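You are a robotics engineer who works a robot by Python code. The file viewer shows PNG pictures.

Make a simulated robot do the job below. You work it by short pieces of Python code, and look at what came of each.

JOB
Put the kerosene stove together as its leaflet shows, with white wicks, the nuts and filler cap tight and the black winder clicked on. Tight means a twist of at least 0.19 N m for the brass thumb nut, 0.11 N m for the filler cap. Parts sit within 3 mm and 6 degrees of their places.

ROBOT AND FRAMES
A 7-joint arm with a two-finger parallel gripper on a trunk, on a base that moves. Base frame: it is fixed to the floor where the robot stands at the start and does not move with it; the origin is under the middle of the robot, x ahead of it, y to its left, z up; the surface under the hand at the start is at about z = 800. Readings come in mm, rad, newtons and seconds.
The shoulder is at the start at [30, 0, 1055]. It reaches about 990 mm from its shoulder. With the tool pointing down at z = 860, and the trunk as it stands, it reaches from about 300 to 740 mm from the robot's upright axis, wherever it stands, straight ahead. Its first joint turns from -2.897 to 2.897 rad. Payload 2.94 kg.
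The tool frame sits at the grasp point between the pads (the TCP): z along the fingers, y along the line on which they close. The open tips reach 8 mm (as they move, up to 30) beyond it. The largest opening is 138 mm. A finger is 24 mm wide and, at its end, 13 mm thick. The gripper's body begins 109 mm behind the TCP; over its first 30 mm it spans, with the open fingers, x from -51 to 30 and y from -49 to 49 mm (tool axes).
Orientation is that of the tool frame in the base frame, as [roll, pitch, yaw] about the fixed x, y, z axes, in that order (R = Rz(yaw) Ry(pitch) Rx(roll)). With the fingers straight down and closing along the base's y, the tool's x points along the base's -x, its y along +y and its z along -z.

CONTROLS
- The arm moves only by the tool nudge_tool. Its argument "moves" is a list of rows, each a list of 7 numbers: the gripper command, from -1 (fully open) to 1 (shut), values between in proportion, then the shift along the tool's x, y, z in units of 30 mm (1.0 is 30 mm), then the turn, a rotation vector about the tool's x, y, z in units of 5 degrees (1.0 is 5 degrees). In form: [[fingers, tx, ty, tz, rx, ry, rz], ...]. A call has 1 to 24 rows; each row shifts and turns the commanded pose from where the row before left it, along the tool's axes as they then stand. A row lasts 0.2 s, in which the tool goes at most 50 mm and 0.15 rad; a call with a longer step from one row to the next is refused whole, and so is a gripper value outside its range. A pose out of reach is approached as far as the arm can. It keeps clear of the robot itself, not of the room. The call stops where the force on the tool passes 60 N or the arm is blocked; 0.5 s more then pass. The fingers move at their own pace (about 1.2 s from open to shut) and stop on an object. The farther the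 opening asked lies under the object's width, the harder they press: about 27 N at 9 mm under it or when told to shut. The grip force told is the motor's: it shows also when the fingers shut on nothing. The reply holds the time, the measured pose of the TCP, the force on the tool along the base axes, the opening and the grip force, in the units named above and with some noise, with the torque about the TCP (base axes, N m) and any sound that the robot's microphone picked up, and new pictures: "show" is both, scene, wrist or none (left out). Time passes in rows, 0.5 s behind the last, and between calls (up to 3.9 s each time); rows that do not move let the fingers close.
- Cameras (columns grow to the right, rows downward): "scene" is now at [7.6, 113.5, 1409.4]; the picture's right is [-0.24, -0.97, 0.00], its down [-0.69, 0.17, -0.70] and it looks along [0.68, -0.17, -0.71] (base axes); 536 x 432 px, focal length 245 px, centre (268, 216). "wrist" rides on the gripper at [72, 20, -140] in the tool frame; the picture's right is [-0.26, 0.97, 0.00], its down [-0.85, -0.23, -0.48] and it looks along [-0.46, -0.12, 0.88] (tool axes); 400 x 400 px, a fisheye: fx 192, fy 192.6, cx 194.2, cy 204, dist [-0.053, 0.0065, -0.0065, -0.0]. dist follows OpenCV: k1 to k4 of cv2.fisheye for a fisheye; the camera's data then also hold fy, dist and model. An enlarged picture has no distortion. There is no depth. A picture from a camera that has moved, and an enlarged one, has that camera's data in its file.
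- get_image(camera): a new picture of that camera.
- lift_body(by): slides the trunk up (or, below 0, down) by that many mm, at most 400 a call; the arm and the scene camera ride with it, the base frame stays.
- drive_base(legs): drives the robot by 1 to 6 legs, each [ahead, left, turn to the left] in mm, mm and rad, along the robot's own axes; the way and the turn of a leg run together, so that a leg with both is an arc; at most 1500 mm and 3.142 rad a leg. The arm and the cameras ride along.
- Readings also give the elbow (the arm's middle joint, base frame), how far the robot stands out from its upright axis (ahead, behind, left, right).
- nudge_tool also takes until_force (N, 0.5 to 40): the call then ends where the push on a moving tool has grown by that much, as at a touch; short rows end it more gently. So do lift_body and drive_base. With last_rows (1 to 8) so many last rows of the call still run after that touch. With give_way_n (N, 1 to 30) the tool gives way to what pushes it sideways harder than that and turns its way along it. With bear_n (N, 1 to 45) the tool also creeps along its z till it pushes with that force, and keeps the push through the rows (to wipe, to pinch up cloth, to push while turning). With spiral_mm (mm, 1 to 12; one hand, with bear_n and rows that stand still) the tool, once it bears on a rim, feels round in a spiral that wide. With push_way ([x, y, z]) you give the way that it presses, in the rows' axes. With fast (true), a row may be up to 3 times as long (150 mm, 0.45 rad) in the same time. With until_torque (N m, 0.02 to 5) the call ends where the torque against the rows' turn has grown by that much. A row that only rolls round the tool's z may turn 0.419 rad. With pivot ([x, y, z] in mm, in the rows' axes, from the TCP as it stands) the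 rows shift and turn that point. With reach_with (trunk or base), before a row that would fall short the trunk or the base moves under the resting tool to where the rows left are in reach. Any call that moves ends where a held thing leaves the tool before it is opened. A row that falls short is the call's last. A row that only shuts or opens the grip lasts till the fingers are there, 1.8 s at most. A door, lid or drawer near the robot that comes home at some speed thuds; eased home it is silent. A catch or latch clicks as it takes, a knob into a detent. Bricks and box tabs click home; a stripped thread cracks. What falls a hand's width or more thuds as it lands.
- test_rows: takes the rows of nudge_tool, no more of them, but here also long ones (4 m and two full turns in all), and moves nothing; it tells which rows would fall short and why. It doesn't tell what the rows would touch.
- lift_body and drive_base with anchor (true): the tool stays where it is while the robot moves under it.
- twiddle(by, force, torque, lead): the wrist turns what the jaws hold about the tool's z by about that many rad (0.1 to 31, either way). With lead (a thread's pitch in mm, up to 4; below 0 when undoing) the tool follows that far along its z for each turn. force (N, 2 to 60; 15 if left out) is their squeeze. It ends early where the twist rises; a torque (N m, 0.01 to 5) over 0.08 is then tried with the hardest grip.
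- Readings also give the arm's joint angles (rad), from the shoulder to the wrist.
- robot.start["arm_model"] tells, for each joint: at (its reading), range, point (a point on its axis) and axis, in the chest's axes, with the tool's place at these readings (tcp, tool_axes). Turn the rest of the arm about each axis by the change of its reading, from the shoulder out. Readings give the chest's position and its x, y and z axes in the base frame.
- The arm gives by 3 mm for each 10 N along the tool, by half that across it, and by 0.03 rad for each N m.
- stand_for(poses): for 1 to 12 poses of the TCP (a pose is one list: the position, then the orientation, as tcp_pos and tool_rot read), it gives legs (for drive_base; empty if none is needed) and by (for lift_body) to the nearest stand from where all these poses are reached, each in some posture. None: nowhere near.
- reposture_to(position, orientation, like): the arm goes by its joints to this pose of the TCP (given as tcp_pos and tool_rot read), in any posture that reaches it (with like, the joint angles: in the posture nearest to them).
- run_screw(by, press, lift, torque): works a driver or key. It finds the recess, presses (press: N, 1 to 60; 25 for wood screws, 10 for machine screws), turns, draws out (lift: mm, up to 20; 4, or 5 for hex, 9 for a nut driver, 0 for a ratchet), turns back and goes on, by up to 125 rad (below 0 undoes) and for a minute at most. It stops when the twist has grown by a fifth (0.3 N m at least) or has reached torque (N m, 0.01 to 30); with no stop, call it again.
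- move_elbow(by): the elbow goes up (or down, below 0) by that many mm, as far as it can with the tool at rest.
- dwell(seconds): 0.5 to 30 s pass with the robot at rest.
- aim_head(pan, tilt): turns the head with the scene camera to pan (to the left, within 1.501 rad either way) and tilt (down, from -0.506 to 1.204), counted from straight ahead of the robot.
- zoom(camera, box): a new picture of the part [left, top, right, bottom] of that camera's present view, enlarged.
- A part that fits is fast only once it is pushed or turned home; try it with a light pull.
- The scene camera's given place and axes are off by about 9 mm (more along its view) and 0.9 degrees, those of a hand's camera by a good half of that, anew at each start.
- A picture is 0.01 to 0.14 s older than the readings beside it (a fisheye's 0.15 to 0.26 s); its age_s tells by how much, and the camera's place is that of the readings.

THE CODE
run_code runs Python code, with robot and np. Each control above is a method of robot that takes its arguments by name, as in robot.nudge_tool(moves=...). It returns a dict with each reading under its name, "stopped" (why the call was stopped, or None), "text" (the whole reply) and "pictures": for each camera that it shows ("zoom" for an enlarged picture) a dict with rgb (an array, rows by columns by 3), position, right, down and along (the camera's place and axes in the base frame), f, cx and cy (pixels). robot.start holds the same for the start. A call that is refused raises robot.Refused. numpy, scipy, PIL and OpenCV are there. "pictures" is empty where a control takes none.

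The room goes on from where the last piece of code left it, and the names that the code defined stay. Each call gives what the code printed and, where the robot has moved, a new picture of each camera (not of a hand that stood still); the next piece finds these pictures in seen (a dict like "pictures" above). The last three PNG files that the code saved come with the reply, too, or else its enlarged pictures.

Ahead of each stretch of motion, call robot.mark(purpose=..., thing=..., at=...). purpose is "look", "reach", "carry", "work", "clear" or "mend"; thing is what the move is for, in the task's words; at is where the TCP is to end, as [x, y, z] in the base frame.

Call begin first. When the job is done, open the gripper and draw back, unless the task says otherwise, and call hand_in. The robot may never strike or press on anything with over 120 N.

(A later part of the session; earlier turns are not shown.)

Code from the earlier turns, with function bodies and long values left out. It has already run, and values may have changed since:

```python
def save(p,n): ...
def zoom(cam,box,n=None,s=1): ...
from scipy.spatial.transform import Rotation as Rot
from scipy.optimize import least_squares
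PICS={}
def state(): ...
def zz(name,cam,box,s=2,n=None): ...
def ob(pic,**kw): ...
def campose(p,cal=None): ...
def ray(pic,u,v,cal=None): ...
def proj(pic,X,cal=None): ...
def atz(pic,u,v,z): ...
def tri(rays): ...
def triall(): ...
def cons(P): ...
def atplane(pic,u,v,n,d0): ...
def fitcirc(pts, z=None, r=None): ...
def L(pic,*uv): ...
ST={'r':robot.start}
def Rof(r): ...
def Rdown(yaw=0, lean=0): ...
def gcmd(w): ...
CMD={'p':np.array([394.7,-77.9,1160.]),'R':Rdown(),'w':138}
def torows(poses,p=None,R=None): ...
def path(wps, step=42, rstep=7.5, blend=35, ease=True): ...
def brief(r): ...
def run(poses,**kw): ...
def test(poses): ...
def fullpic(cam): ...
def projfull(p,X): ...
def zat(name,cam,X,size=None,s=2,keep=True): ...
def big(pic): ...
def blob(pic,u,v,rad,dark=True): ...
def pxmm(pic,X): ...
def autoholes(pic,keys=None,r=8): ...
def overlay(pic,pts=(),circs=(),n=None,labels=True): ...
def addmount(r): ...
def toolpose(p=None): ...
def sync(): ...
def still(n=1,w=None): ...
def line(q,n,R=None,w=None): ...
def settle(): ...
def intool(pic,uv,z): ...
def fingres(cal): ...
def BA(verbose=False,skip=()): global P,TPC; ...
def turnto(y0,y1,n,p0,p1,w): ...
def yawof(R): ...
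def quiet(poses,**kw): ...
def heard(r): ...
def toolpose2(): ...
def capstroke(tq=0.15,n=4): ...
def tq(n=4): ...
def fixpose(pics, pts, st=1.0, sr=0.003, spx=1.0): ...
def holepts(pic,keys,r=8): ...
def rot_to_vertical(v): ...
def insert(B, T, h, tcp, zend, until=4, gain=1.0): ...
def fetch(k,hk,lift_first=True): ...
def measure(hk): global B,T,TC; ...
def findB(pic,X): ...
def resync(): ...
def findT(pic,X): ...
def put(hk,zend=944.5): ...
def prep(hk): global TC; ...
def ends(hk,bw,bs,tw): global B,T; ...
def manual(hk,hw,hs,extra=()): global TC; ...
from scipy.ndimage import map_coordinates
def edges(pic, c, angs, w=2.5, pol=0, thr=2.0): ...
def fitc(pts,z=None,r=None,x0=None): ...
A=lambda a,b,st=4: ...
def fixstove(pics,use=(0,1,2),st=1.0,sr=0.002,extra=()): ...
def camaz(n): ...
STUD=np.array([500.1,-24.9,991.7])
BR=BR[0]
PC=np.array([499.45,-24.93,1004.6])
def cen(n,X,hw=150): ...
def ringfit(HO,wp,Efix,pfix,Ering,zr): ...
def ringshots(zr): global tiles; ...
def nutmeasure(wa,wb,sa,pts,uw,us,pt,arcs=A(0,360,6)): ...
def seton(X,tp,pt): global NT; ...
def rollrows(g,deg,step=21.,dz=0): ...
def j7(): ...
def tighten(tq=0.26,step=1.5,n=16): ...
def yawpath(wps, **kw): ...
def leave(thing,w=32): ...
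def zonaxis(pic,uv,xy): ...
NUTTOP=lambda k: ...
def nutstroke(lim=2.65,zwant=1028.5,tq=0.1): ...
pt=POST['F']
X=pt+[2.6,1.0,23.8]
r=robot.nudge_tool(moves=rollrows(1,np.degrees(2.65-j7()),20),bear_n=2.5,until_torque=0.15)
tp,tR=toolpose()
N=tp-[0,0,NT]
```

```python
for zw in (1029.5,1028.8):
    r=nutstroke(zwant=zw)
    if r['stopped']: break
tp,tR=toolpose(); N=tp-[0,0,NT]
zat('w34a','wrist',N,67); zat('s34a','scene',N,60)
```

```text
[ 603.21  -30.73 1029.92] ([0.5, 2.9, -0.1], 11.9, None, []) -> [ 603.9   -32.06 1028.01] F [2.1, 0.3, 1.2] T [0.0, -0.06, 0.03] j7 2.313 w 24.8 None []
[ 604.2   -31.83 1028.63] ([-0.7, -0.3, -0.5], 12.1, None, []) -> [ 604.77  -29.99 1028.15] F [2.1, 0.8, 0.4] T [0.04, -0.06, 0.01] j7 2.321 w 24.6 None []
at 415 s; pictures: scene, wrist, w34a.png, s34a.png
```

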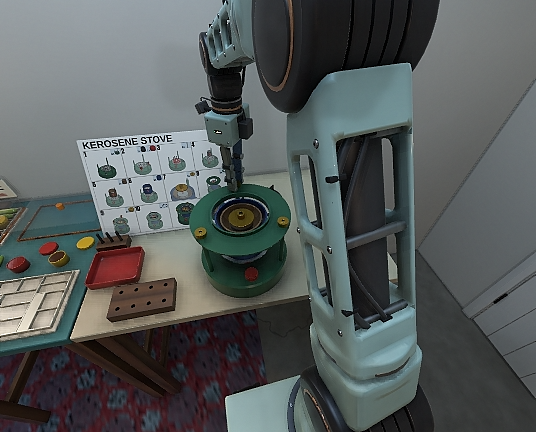

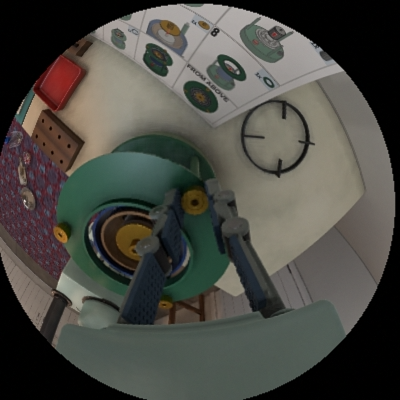

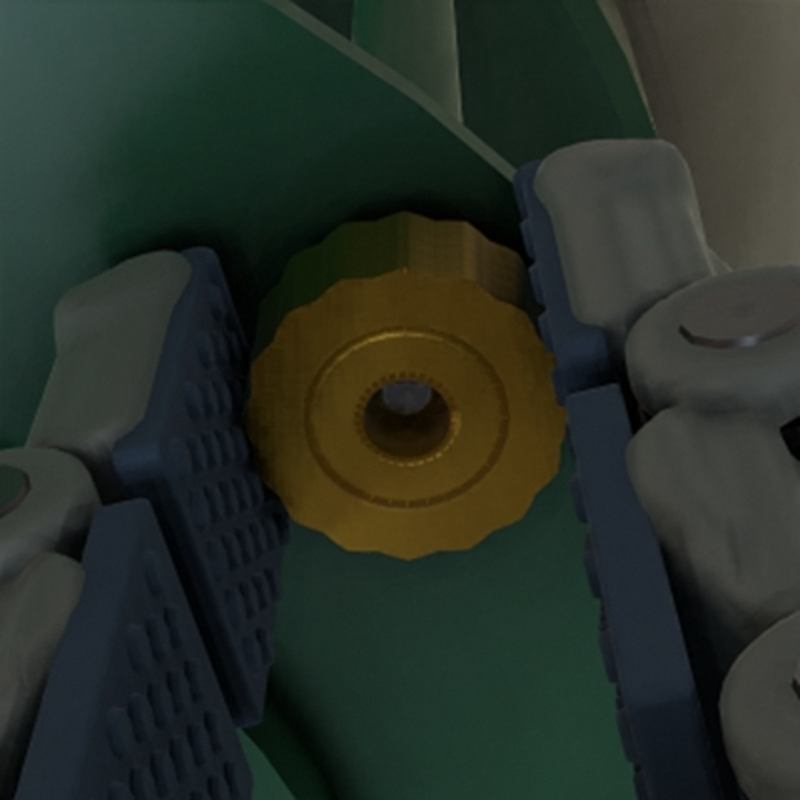

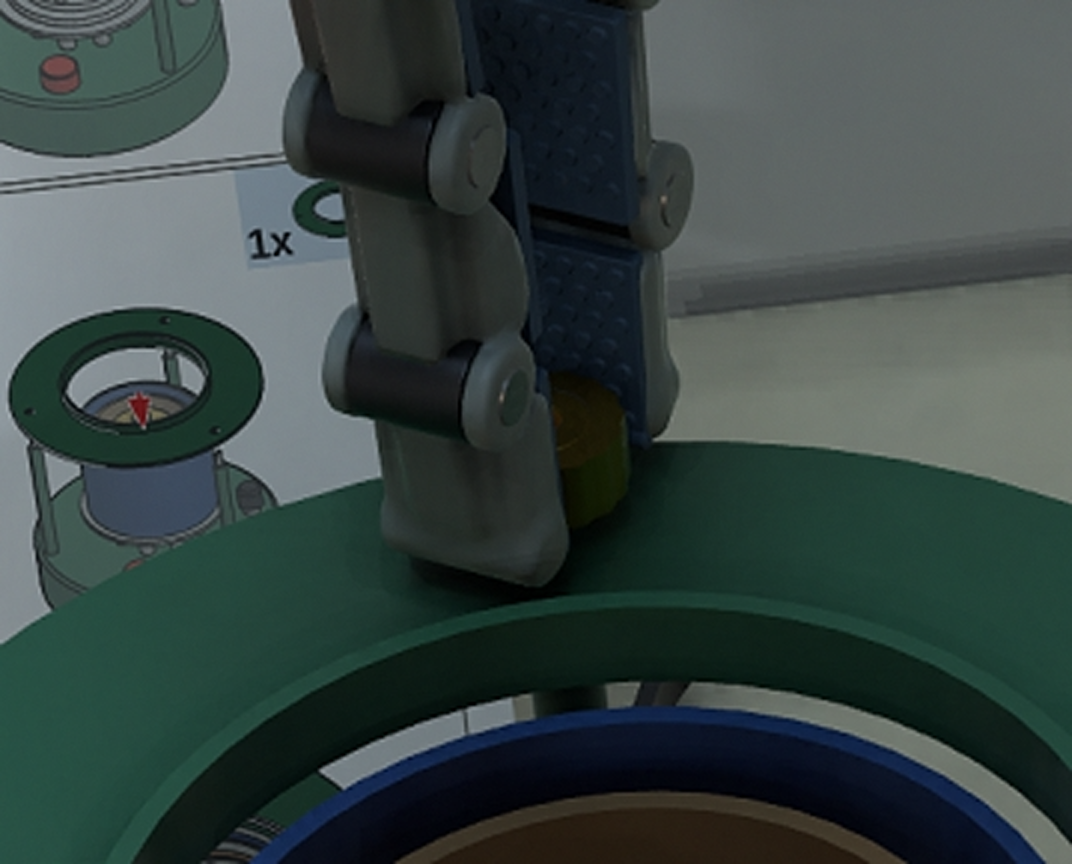

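```python
for zw in (1028.0,1027.5,1027.5):
    r=nutstroke(zwant=zw)
    if r['stopped']: break
tp,tR=toolpose(); N=tp-[0,0,NT]
zat('w35a','wrist',N,67); zat('s35a','scene',N,60)
```

```text
[ 603.03  -30.84 1028.24] ([0.6, 2.0, -0.4], 12.8, None, []) -> [ 603.74  -30.83 1026.31] F [2.7, -0.6, -0.9] T [0.04, -0.05, 0.01] j7 2.325 w 24.3 None []
[ 603.58  -30.61 1027.36] ([0.1, 1.1, 0.1], 13.0, None, []) -> [ 603.32  -31.41 1026.35] F [2.3, -0.5, -0.1] T [0.02, -0.04, -0.01] j7 2.323 w 25.6 None []
[ 604.03  -31.19 1027.03] ([-0.5, 1.4, 0.2], 9.6, None, []) -> [ 605.1   -31.08 1025.62] F [-1.0, 0.6, -0.3] T [0.05, 0.03, 0.07] j7 2.327 w 25.0 None []
at 441 s; pictures: scene, wrist, w35a.png, s35a.png
```

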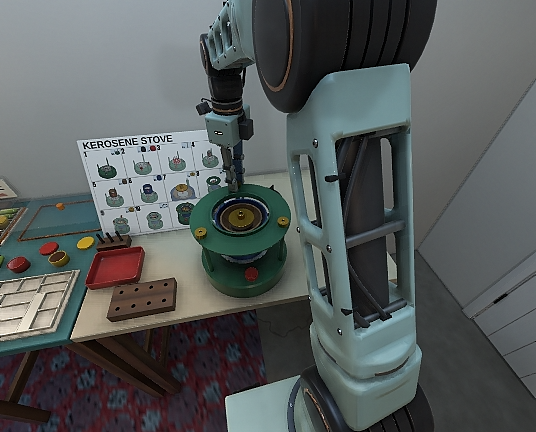

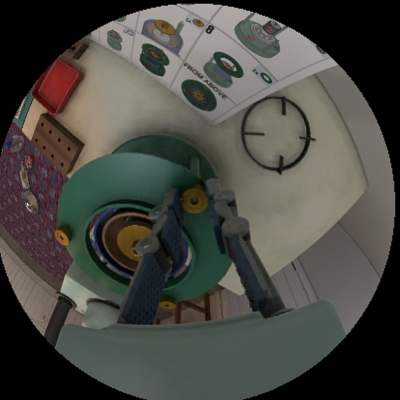

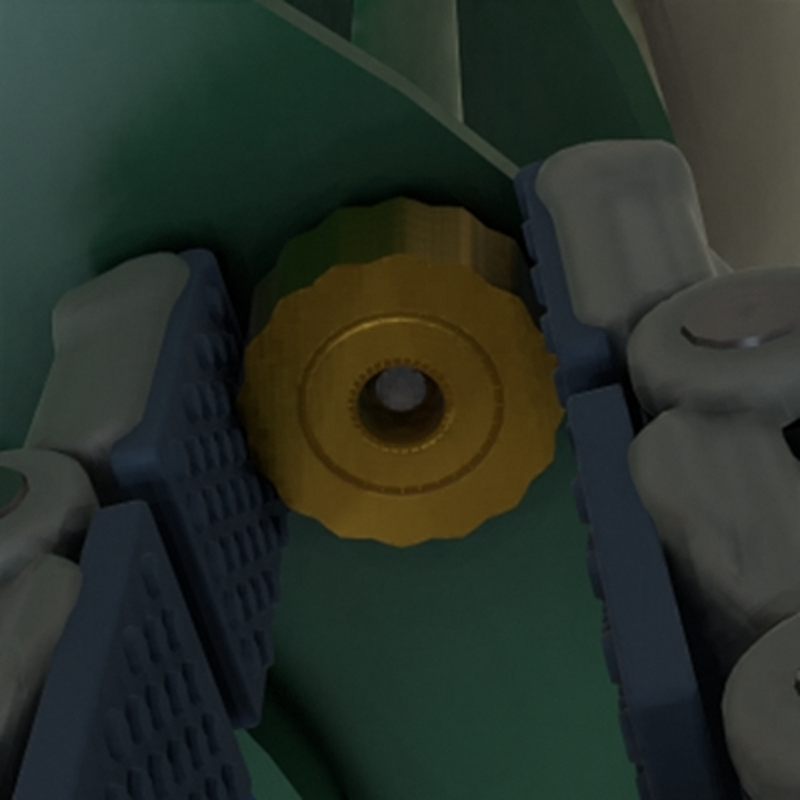

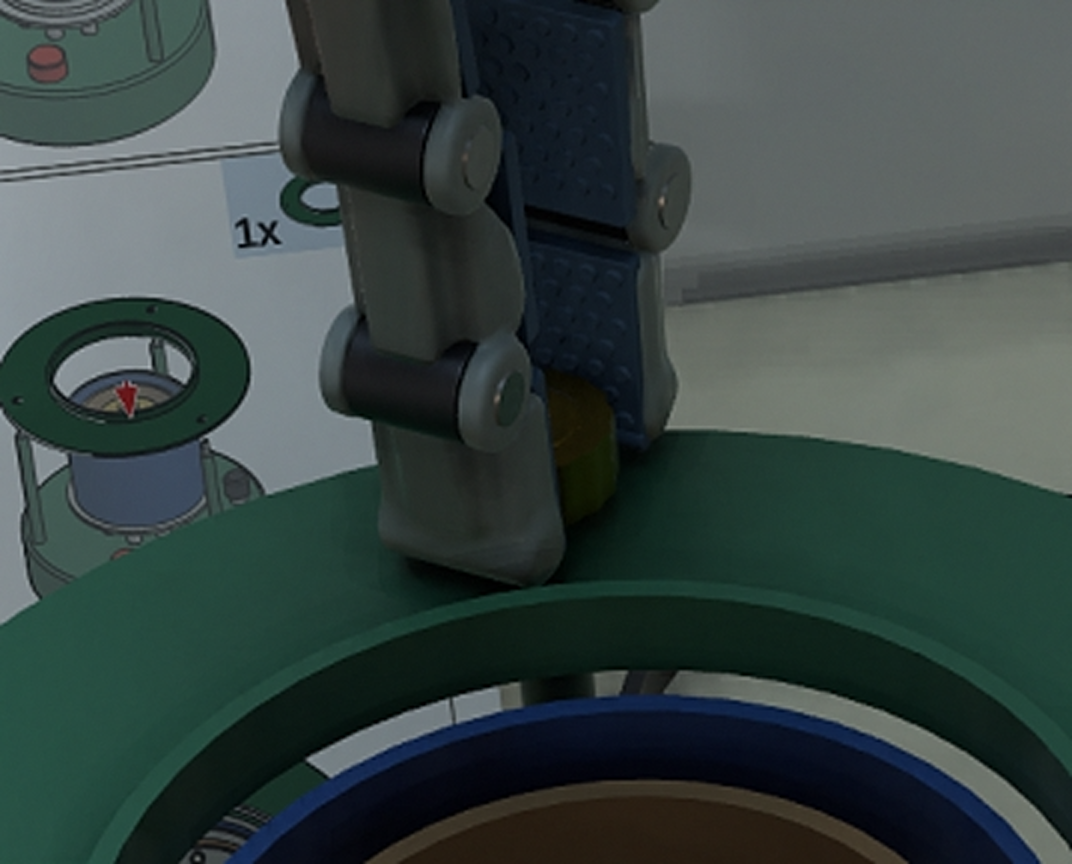

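```python
tp,tR=toolpose2(); print(tR[:,2],yawof(tR))
r=tighten(tq=0.30,step=1.2,n=20); print(j7())
```

```text
[-0.  0. -1.] -125.66696633561206
T0 [0.01, -0.01, 0.0] gf 25.6 2.328
turned 14.037465980705175 T [0.01, 0.0, -0.07] F [0.7, -0.2, -0.4] stopped in row 14: the torque grew by the amount asked; the commanded pose is now the measured one []
2.573
at 448 s; pictures: scene, wrist
```

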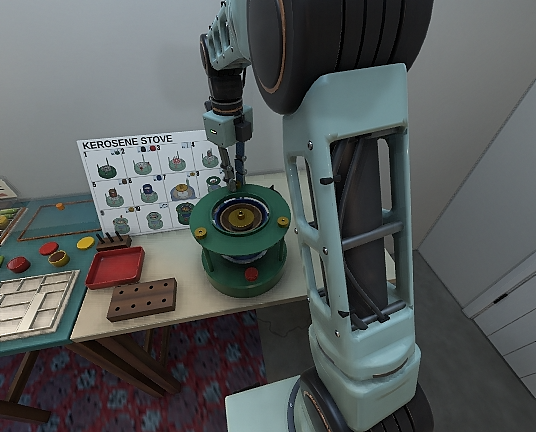

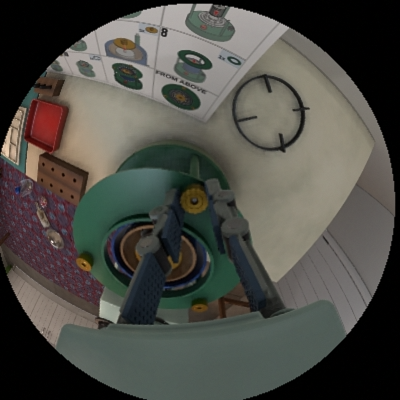

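```python
zz('w36t','wrist',[222,66,316,160]); zz('w36l','wrist',[105,55,205,125]); zz('s36l','scene',[110,195,200,240])
```

```text
at 448 s; pictures: w36t.png, w36l.png, s36l.png
```

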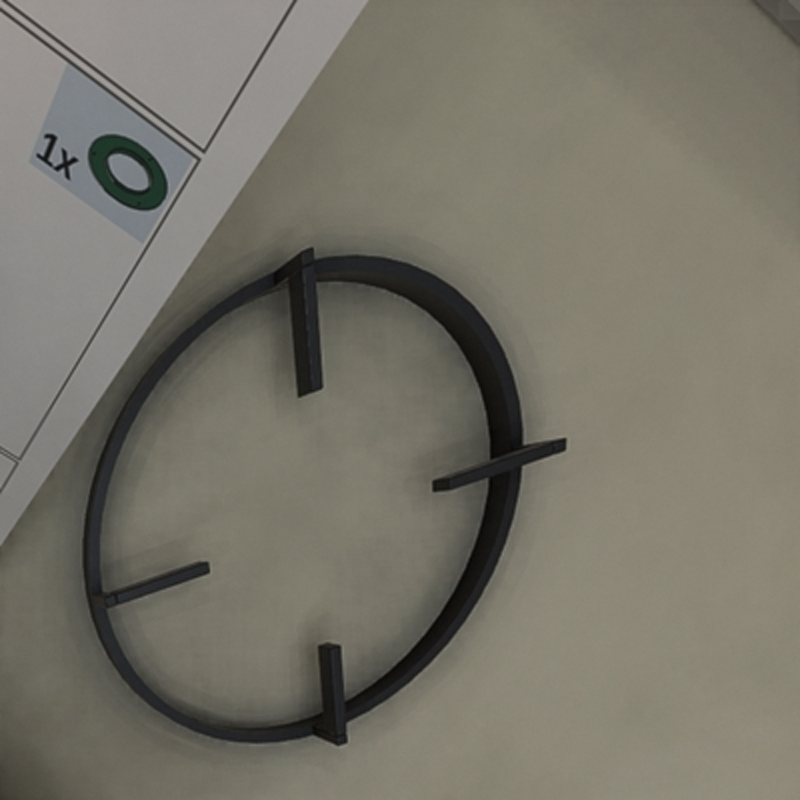

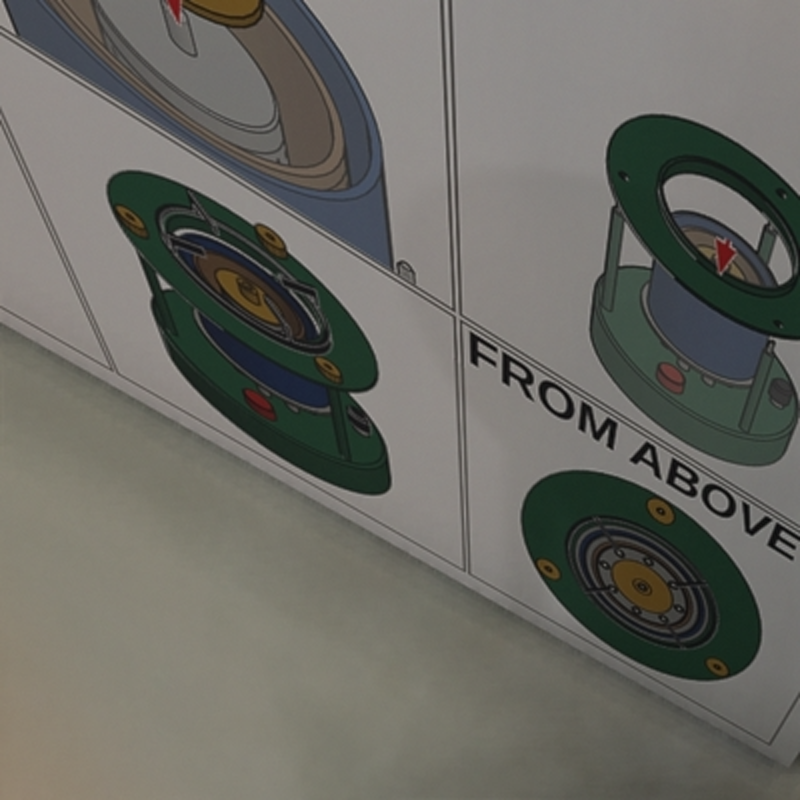

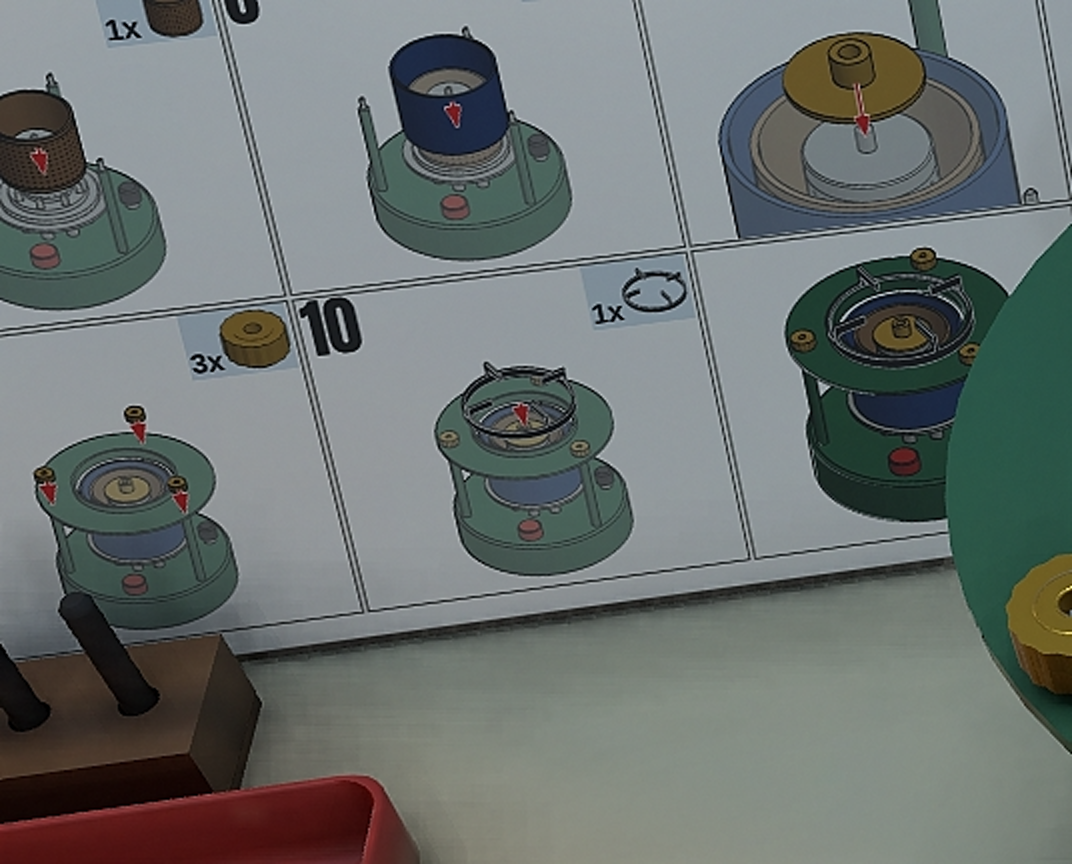

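```python
import cv2
print([k for k in PICS.keys()][-60:])
a={'327':((422,272),(434,403)),'57':((277,531),(355,527)),'237':((609,517),(532,518)),'147':((456,716),(451,636))}
b={'327':((562,443),(446,483)),'57':((308,253),(317,388)),'237':((340,739),(334,648)),'147':((110,600),(206,567))}
for k in a:
    for i in range(2):
        X,e=tri([ray('w31t',*a[k][i]),ray('w36t',*b[k][i])]); print(k,i,X,np.round(e,1))
print(PICS['w31t']['position'],PICS['w36t']['position'])
zz('w36u','wrist',[236,72,312,152],s=3)
```

```text
['w29a', 's29a', 's29b', 'w30a', 'w31a', 'w31b', 's31a', 'w32b', 's32a', 'w33a', 'w33b', 's33a', 'spL', 'spF', 'spR', 'w33c', 'w34a', 'w35a', 'w35b', 'w35c', 'w36a', 's36a', 'wrF', 'wrL', 'wrR', 'srL', 'srR', 'w36b', 's37a', 'w38a', 's38a', 's38b', 'w39a', 'w40a', 'w40b', 's40a', 's41a', 'w41a', 'w42a', 'w42b', 's42a', 'w42c', 'w43a', 's43a', 's43b', 'w44a', 'w45a', 'w45b', 's45a', 's46a', 'w46a', 'w46b', 'w31t', 'w31l', 'w32a', 's34a', 's35a', 'w36t', 'w36l', 's36l']
327 0 [ 795.6  -186.45  828.54] [0.1 0.1]
327 1 [ 771.08 -160.06  826.55] [0.3 0.3]
57 0 [800.75 -79.35 827.51] [0.2 0.2]
57 1 [ 775.08 -103.81  825.07] [0.3 0.3]
237 0 [ 687.84 -181.3   827.29] [0.2 0.2]
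237 1 [ 713.85 -158.32  827.41] [0.6 0.6]
147 0 [693.19 -73.87 828.94] [0.1 0.1]
147 1 [715.9  -99.32 828.73] [0.2 0.2]
[ 654.7  -86.  1190.3] [ 672.1   -0.1 1166.6]
at 448 s; pictures: w36u.png
```

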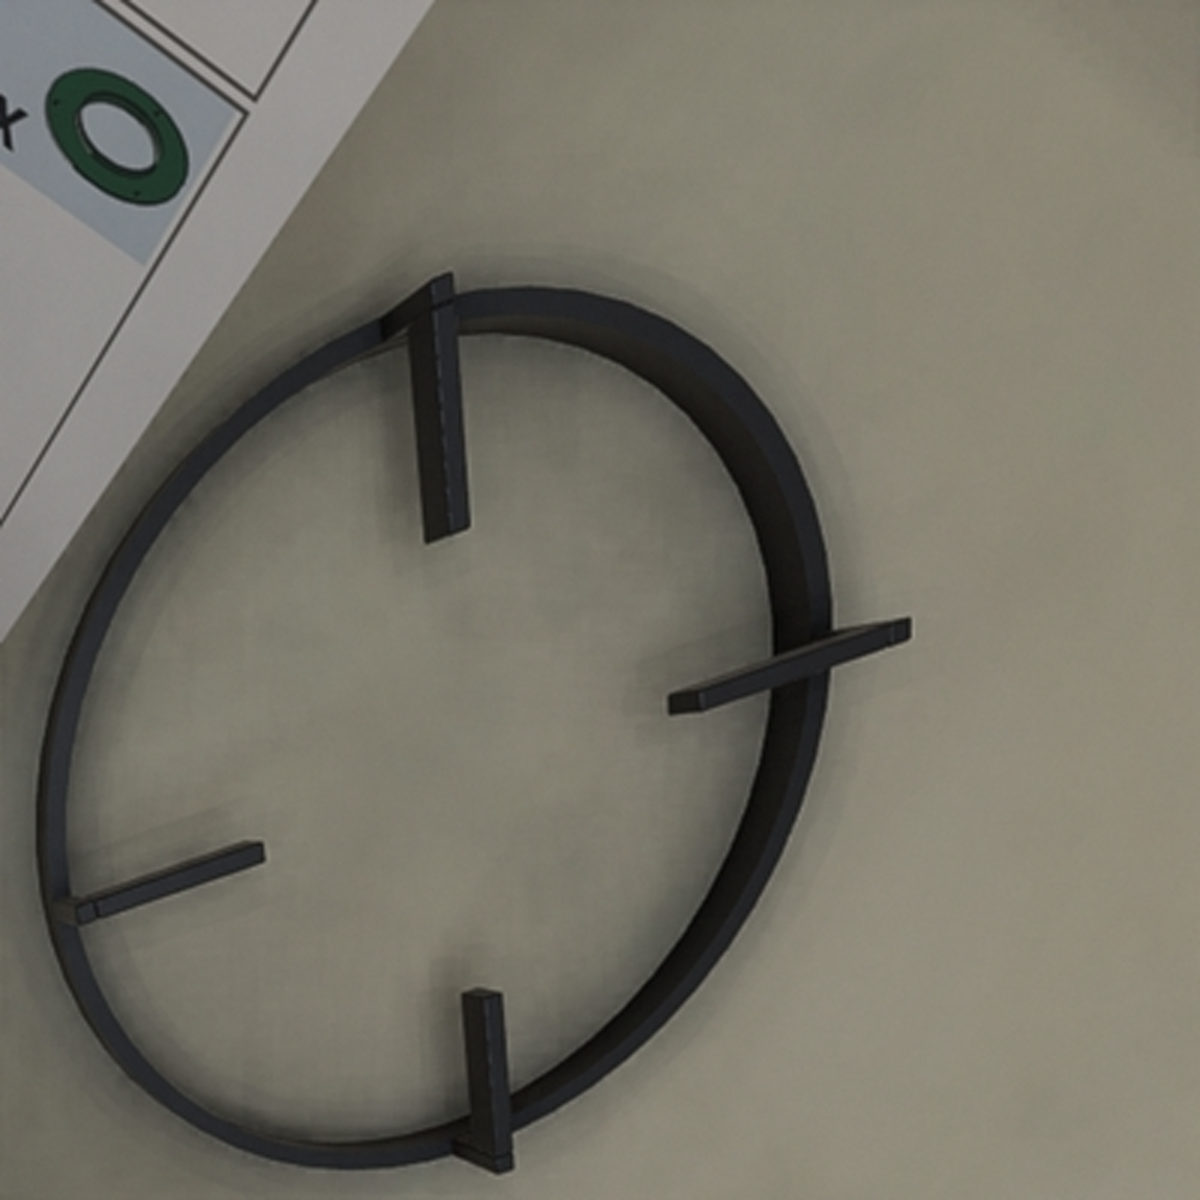

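```python
TC=np.array([744.3,-130.3]); u=lambda a: np.array([np.cos(np.radians(a)),np.sin(np.radians(a))])
G=np.r_[TC+54*u(222.2),841.5]
p=leave('brass thumb nut'); print(p,CMD['yaw'])
robot.mark(purpose='reach',thing='black trivet',at=list(G))
ps=yawpath([([p[0],p[1],1058],CMD['yaw'],32),([G[0]-6,G[1]+8,1040],-138,26),([G[0],G[1],875],-137.8,24)],rstep=8.3)
print(len(ps)); test(ps[:24])
print(np.round([q[0] for q in ps]))
```

```text
t 448.4 tcp [ 605.4  -30.4 1025.7] err [0.98 0.29 0.01] roterr [ 0.13 -0.11  0.05] F [-0.6, -0.1, -1.0] T [0.0, 0.01, -0.02] w 31.9 gf 0.1 stop None
  | mean force: [-0.29, 0.19, 0.18] | joints allow a turn about the tool's z of: [0.524, -6.283]
[ 604.42  -30.69 1025.69] -140.51649731335368
10
10 rows every row is in reach
[[ 605.  -31. 1048.]
 [ 623.  -56. 1054.]
 [ 647.  -89. 1050.]
 [ 671. -122. 1045.]
 [ 692. -150. 1035.]
 [ 700. -160. 1004.]
 [ 701. -162.  963.]
 [ 703. -164.  922.]
 [ 704. -166.  889.]
 [ 704. -167.  875.]]
at 448 s; pictures: scene, wrist
```

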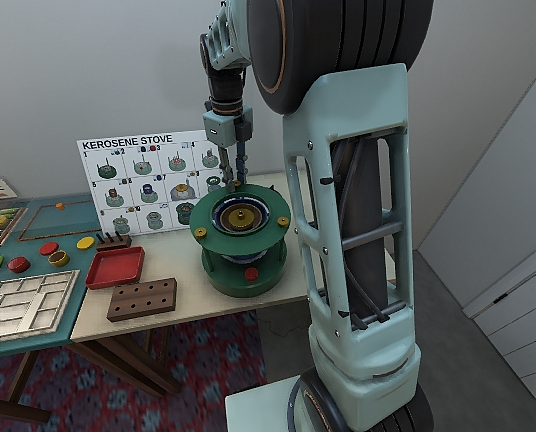

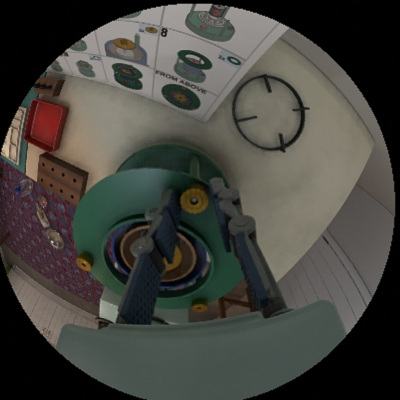

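```python
CMD['yaw']=-140.5
ps=yawpath([([p[0],p[1],1072],CMD['yaw'],32),([G[0]-6,G[1]+8,1030],-138,26),([G[0],G[1],875],-137.8,24)],rstep=8.3,blend=22)
print(np.round([q[0] for q in ps[:4]]))
r=run(ps); settle(); print(j7())
def trivpts(c,az,zt,r0=41,r1=76.5):
    d={}
    for i in range(4):
        d['i%d'%i]=np.r_[c+r0*u(az+90*i),zt]; d['o%d'%i]=np.r_[c+r1*u(az+90*i),zt]
    return d
zat('w50a','wrist',np.r_[TC,815],170,s=3); zat('w50b','wrist',np.r_[G[:2],828],67)
overlay('w50a',trivpts(TC,42.2,828),[[*TC,808.5,77],[*TC,808.5,73],[*TC,799.3,73]])
overlay('w50b',trivpts(TC,42.2,828),[[*TC,808.5,77],[*TC,808.5,73],[*TC,799.3,73]])
```

```text
[[ 604.  -31. 1049.]
 [ 615.  -45. 1067.]
 [ 639.  -78. 1056.]
 [ 663. -111. 1046.]]
t 450.9 tcp [ 706.  -167.6  874.6] err [ 1.7  -1.03 -0.4 ] roterr [0.31 0.13 0.03] F [-0.9, 1.2, -0.7] T [0.01, -0.02, -0.01] w 24.5 gf 0.0 stop None
  | joints allow a turn about the tool's z of: [1.047, -5.76]
at [ 706.35 -166.38  873.84] rot [0.37 0.06 0.05] F [-0.6, 0.5, 0.0] T [-0.01, 0.01, -0.01] w 24.5
2.241
at 451 s; pictures: scene, wrist, w50a.png, w50b.png
```

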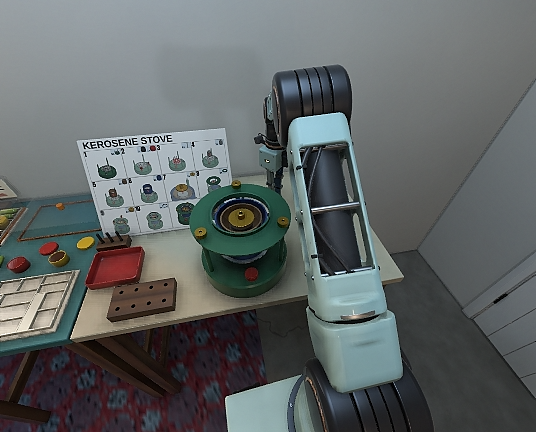

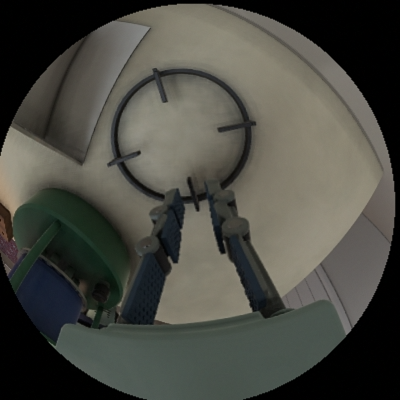

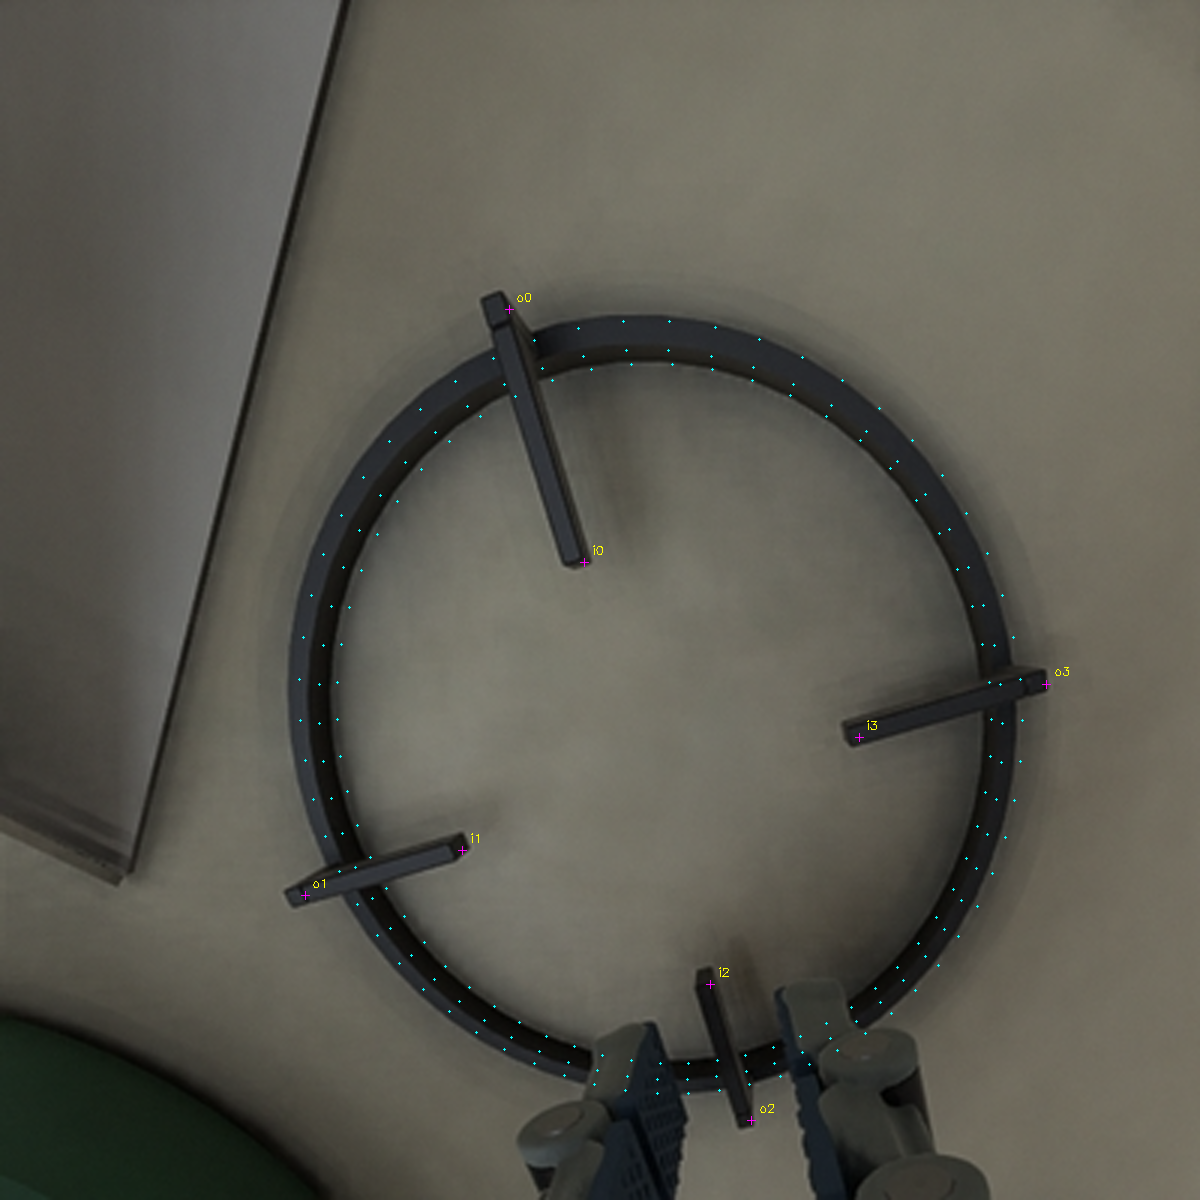

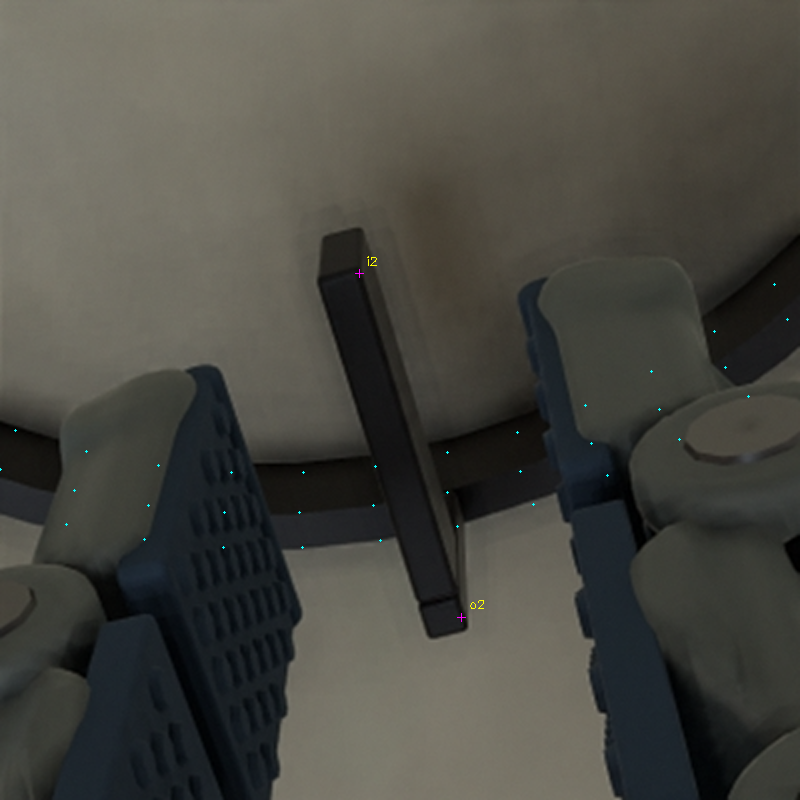

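```python
c={'57':(('w50a',492,295),('w50a',571,562)),'147':(('w50a',289,898),('w50a',451,853)),'327':(('w50a',1046,683),('w50a',857,736)),'237':(('w50b',447,634),('w50b',340,277))}
for k in c:
    for i in range(2):
        X,e=tri([ray('w31t',*a[k][i]),ray('w36t',*b[k][i]),ray(*c[k][i])]); print(k,i,X,np.round(e,1), atz(*c[k][i],829.3))
O=np.array([atz(*c[k][0],829.3) for k in c]); I=np.array([atz(*c[k][1],829.3) for k in c])
T0=(O.mean(0)+I.mean(0))/2; print(T0,np.linalg.norm(O-T0,axis=1),np.linalg.norm(I-T0,axis=1),np.degrees(np.arctan2(*(O-T0)[:,1::-1].T)))
```

```text
57 0 [799.71 -78.36 831.9 ] [1.4 0.3 1.6] [801.24 -76.32 829.3 ]
57 1 [ 773.36 -102.24  831.24] [1.4 0.4 1.1] [ 773.64 -100.87  829.3 ]
147 0 [693.01 -73.17 832.95] [0.9 0.3 0.7] [691.43 -71.24 829.3 ]
147 1 [715.79 -98.88 830.11] [0.5 0.2 0.4] [715.68 -98.32 829.3 ]
327 0 [ 795.72 -186.63  828.23] [0.1 0.1 0.1] [ 795.63 -186.41  829.3 ]
327 1 [ 771.66 -160.68  824.86] [0.5 0.3 0.2] [ 771.96 -160.07  829.3 ]
237 0 [ 687.45 -180.02  831.18] [0.4 0.8 0.6] [ 686.   -181.01  829.3 ]
237 1 [ 713.52 -157.02  830.09] [1.  0.5 0.8] [ 713.35 -156.35  829.3 ]
[ 743.62 -128.82  829.3 ] [77.96 77.72 77.6  77.74] [41.02 41.36 42.19 40.91] [  42.34  132.18  -47.91 -137.83]
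at 451 s; pictures: none, as the robot has not moved
```

```python
for cc,arcs,pol,w in (([*T0[:2],799.3,72.7],A(0,360,4),1,1.5),([*T0[:2],809.3,77.7],A(0,360,4),-1,1.5),([*T0[:2],809.3,72.7],A(0,360,4),-1,1.2)):
    e=edges('w50a',cc,arcs,w=w,pol=pol,thr=0.8); print(fitc(e,z=cc[2],x0=cc))
TC=T0[:2].copy(); G=np.r_[TC+54*u(222.2),843]
sync(); CMD['yaw']=-137.8
r=run(path([(G,Rdown(-137.8),24)],step=18),until_force=8)
tp,tR=toolpose2(); print(tp-G)
zat('w51b','wrist',np.r_[G[:2],828],67); overlay('w51b',trivpts(TC,42.2,829.3,r1=77.7))
X=[atz('w51b',*proj('w51b',np.r_[TC+54*u(222.2),829.3][None])[0],829.3)]
```

```text
(array([ 744.15, -128.56,  799.3 ,   72.6 ]), 80, 82)
(array([ 743.89, -128.53,  809.3 ,   77.24]), 80, 84)
(array([ 743.85, -128.51,  809.3 ,   73.17]), 59, 79)
t 453.1 tcp [ 703.1 -166.2  842.9] err [-0.51 -1.1  -0.1 ] roterr [-0.23 -0.13  0.03] F [0.5, 0.3, -1.0] T [-0.01, 0.06, 0.02] w 24.5 gf 0.2 stop None
  | joints allow a turn about the tool's z of: [1.222, -5.934]
[-0.85 -1.66 -0.29]
at 453 s; pictures: scene, wrist, w51b.png
```

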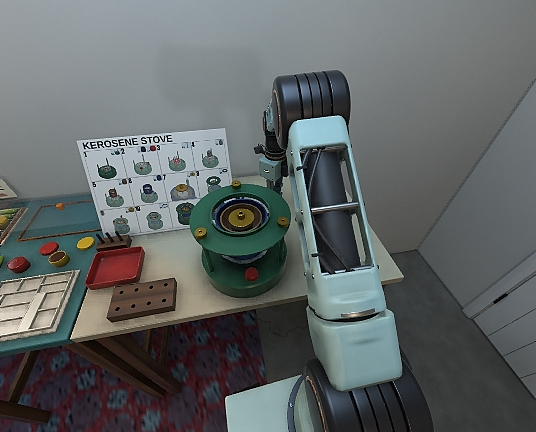

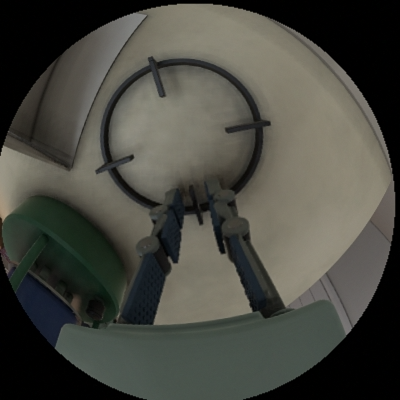

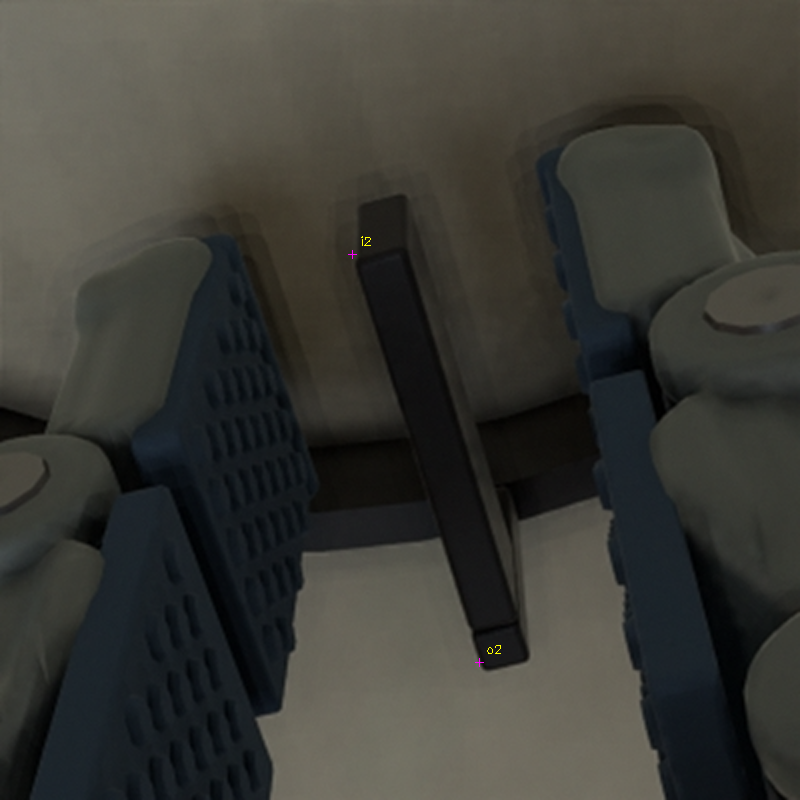

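```python
tp,tR=toolpose(PICS['w51b'])
d=[tR.T@(atz('w51b',*uv,829.3)-tp) for uv in ((383,257),(505,665))]; print(d)
dy=float(np.clip((d[0][1]*2+d[1][1])/3,-2.5,2.5))
q=CMD['p']+CMD['R'][:,1]*(dy if abs(dy)>1 else 0)
r=run([(q,CMD['R'],12),(q,CMD['R'],0)])
tp,tR=settle(); TB=toolpose2()[0][2]-799.3; print(TB)
zat('w52a','wrist',np.r_[TC,815],185,s=3)
for cc,arcs,pol,w in (([*T0[:2],799.3,72.7],A(0,360,4),1,3),([*T0[:2],809.3,77.3],A(0,360,4),-1,3)):
    e=edges('w52a',cc,arcs,w=w,pol=pol,thr=0.8); o=fitc(e,z=cc[2],x0=cc); tp,tR=toolpose(PICS['w52a']); print(o,tR.T@(o[0][:3]-tp))
```

```text
[array([14.53,  1.2 , 13.24]), array([-22.22,   0.97,  13.2 ])]
t 453.7 tcp [ 704.  -165.7  842.7] err [-0.37  0.23 -0.3 ] roterr [-0.28 -0.17  0.08] F [-0.4, -0.9, -0.3] T [0.02, -0.02, 0.05] w 3.7 gf 24.1 stop None
  | joints allow a turn about the tool's z of: [1.222, -5.934]
at [ 702.35 -167.69  842.35] rot [-0.31 -0.11  0.11] F [0.0, 0.8, -0.4] T [0.06, -0.08, 0.05] w 3.7
43.22739891172796
(array([ 743.48, -131.02,  799.3 ,   72.42]), 79, 87) [55.2   0.34 42.94]
(array([ 743.21, -131.  ,  809.3 ,   77.14]), 76, 83) [54.99  0.19 32.94]
at 454 s; pictures: scene, wrist, w52a.png
```

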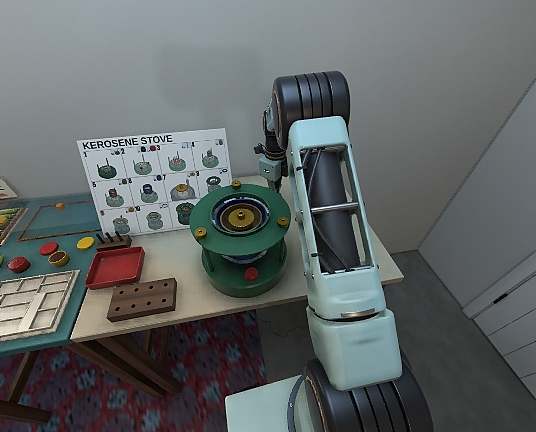

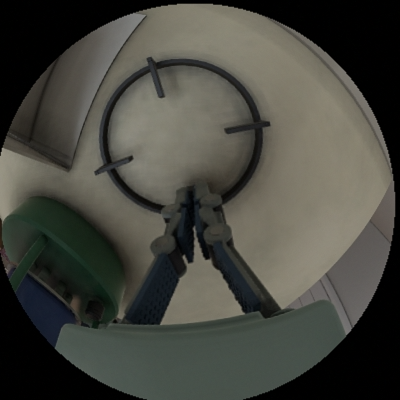

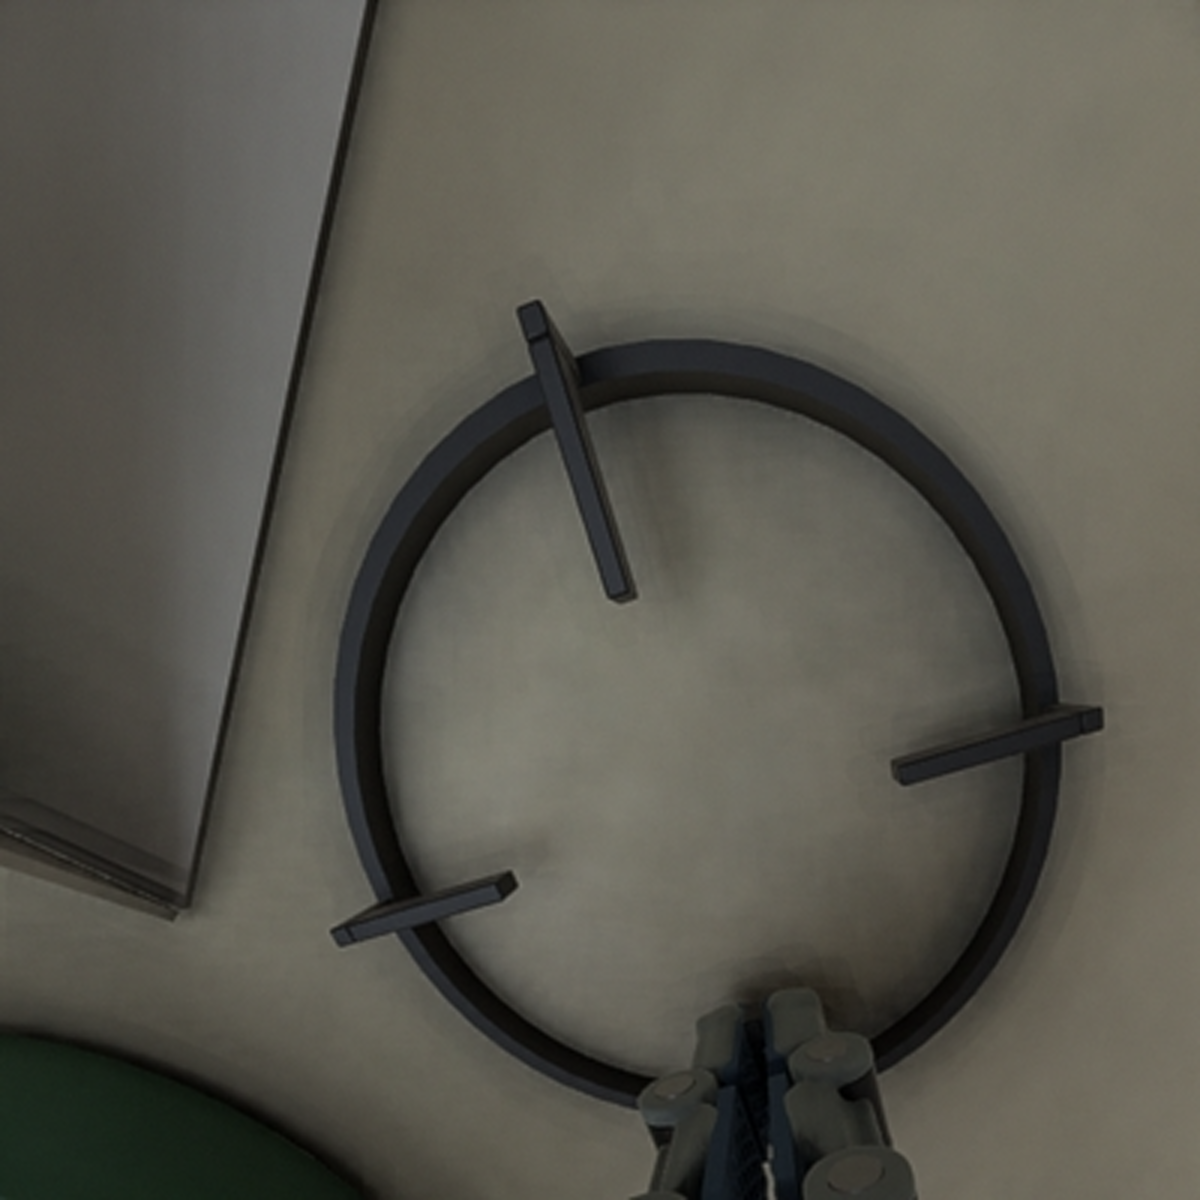

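```python
TT=np.array([55.1,0.3,43.0]); Rt=Rdown(-138)
Gp=np.r_[PC[:2],992.8]-Rt@TT; print(Gp)
robot.mark(purpose='carry',thing='black trivet',at=list(Gp))
r=run(path([(CMD['p']+[0,0,40],Rt,0)],step=20)); settle()
zat('w53a','wrist',toolpose()[0]+Rt@[55,0,27],185,s=3)
def fittriv(pic,x0,arcs=A(0,360,4),w=3):
    # ring: bottom inner edge r 72.5 and top outer edge r 77.2 (10 above); x = centre, tilt about x, y
    im=cv2.GaussianBlur(big(pic).astype(np.float32),(0,0),1.2); x=np.array(x0,float)
    for ww in (w,1.2):
        E=[]; Q=Rot.from_rotvec([x[3],x[4],0]).as_matrix(); t=np.linspace(-ww,ww,int(ww*20)+1)
        for rr,h,pol in ((72.45,0,1),(77.15,10,-1)):
            for an in np.radians(arcs):
                X=x[:3]+np.c_[(rr+t)*np.cos(an),(rr+t)*np.sin(an),np.full(len(t),h)]@Q.T
                uv=proj(pic,X)
                if uv.min()<2 or uv[:,0].max()>im.shape[1]-3 or uv[:,1].max()>im.shape[0]-3: continue
                s=np.stack([map_coordinates(im[...,k],[uv[:,1],uv[:,0]],order=1) for k in range(3)],1)
                g=np.gradient(s,axis=0)/np.linalg.norm(uv[1]-uv[0]); m=-pol*g.sum(1)/1.7; i=np.argmax(m)
                if 0<i<len(t)-1 and m[i]>0.8: E.append((ray(pic,*uv[i]),rr,h))
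        def f(x):
            Q=Rot.from_rotvec([x[3],x[4],0]).as_matrix(); o=[]
            for (c,d),rr,h in E:
                c2=Q.T@(c-x[:3]); d2=Q.T@d; o.append(np.linalg.norm((c2+d2*(h-c2[2])/d2[2])[:2])-rr)
            return o
        s=least_squares(f,x,x_scale=[1,1,1,.01,.01],loss='cauchy',f_scale=0.2); x=s.x
    tp,tR=toolpose(PICS[pic]); print(pic,'centre',x[:3],'tilt',np.degrees(x[3:]),'tool',tR.T@(x[:3]-tp),'normal(tool)',np.degrees(tR.T@Rot.from_rotvec([x[3],x[4],0]).as_matrix()[:,2])[:2],int((np.abs(s.fun)<.35).sum()),len(E))
    return x
tp,tR=toolpose(PICS['w52a']); fittriv('w52a',[*(tp+tR@TT),0,0])
tp,tR=toolpose(PICS['w53a']); x=fittriv('w53a',[*(tp+tR@TT),0,0])
```

```text
[ 458.3   -61.58 1035.8 ]
t 455.4 tcp [ 703.2 -166.3  884.2] err [-1.17 -0.37  1.2 ] roterr [-0.43 -0.08  0.34] F [0.5, 0.3, -2.1] T [-0.04, 0.06, 0.0] w 3.7 gf 24.4 stop None
  | joints allow a turn about the tool's z of: [1.047, -5.76]
at [ 704.41 -167.99  883.82] rot [-0.35 -0.16  0.26] F [-0.2, 0.4, -2.8] T [-0.05, 0.08, -0.05] w 3.7
w52a centre [ 743.19 -130.99  799.32] tilt [-0.05 -0.33] tool [55.    0.16 42.91] normal(tool) [-0.34  0.04] 152 164
w53a centre [ 745.44 -131.4   840.73] tilt [-0.39 -0.37] tool [55.06  0.23 42.99] normal(tool) [-0.13 -0.17] 150 166
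at 456 s; pictures: scene, wrist, w53a.png
```

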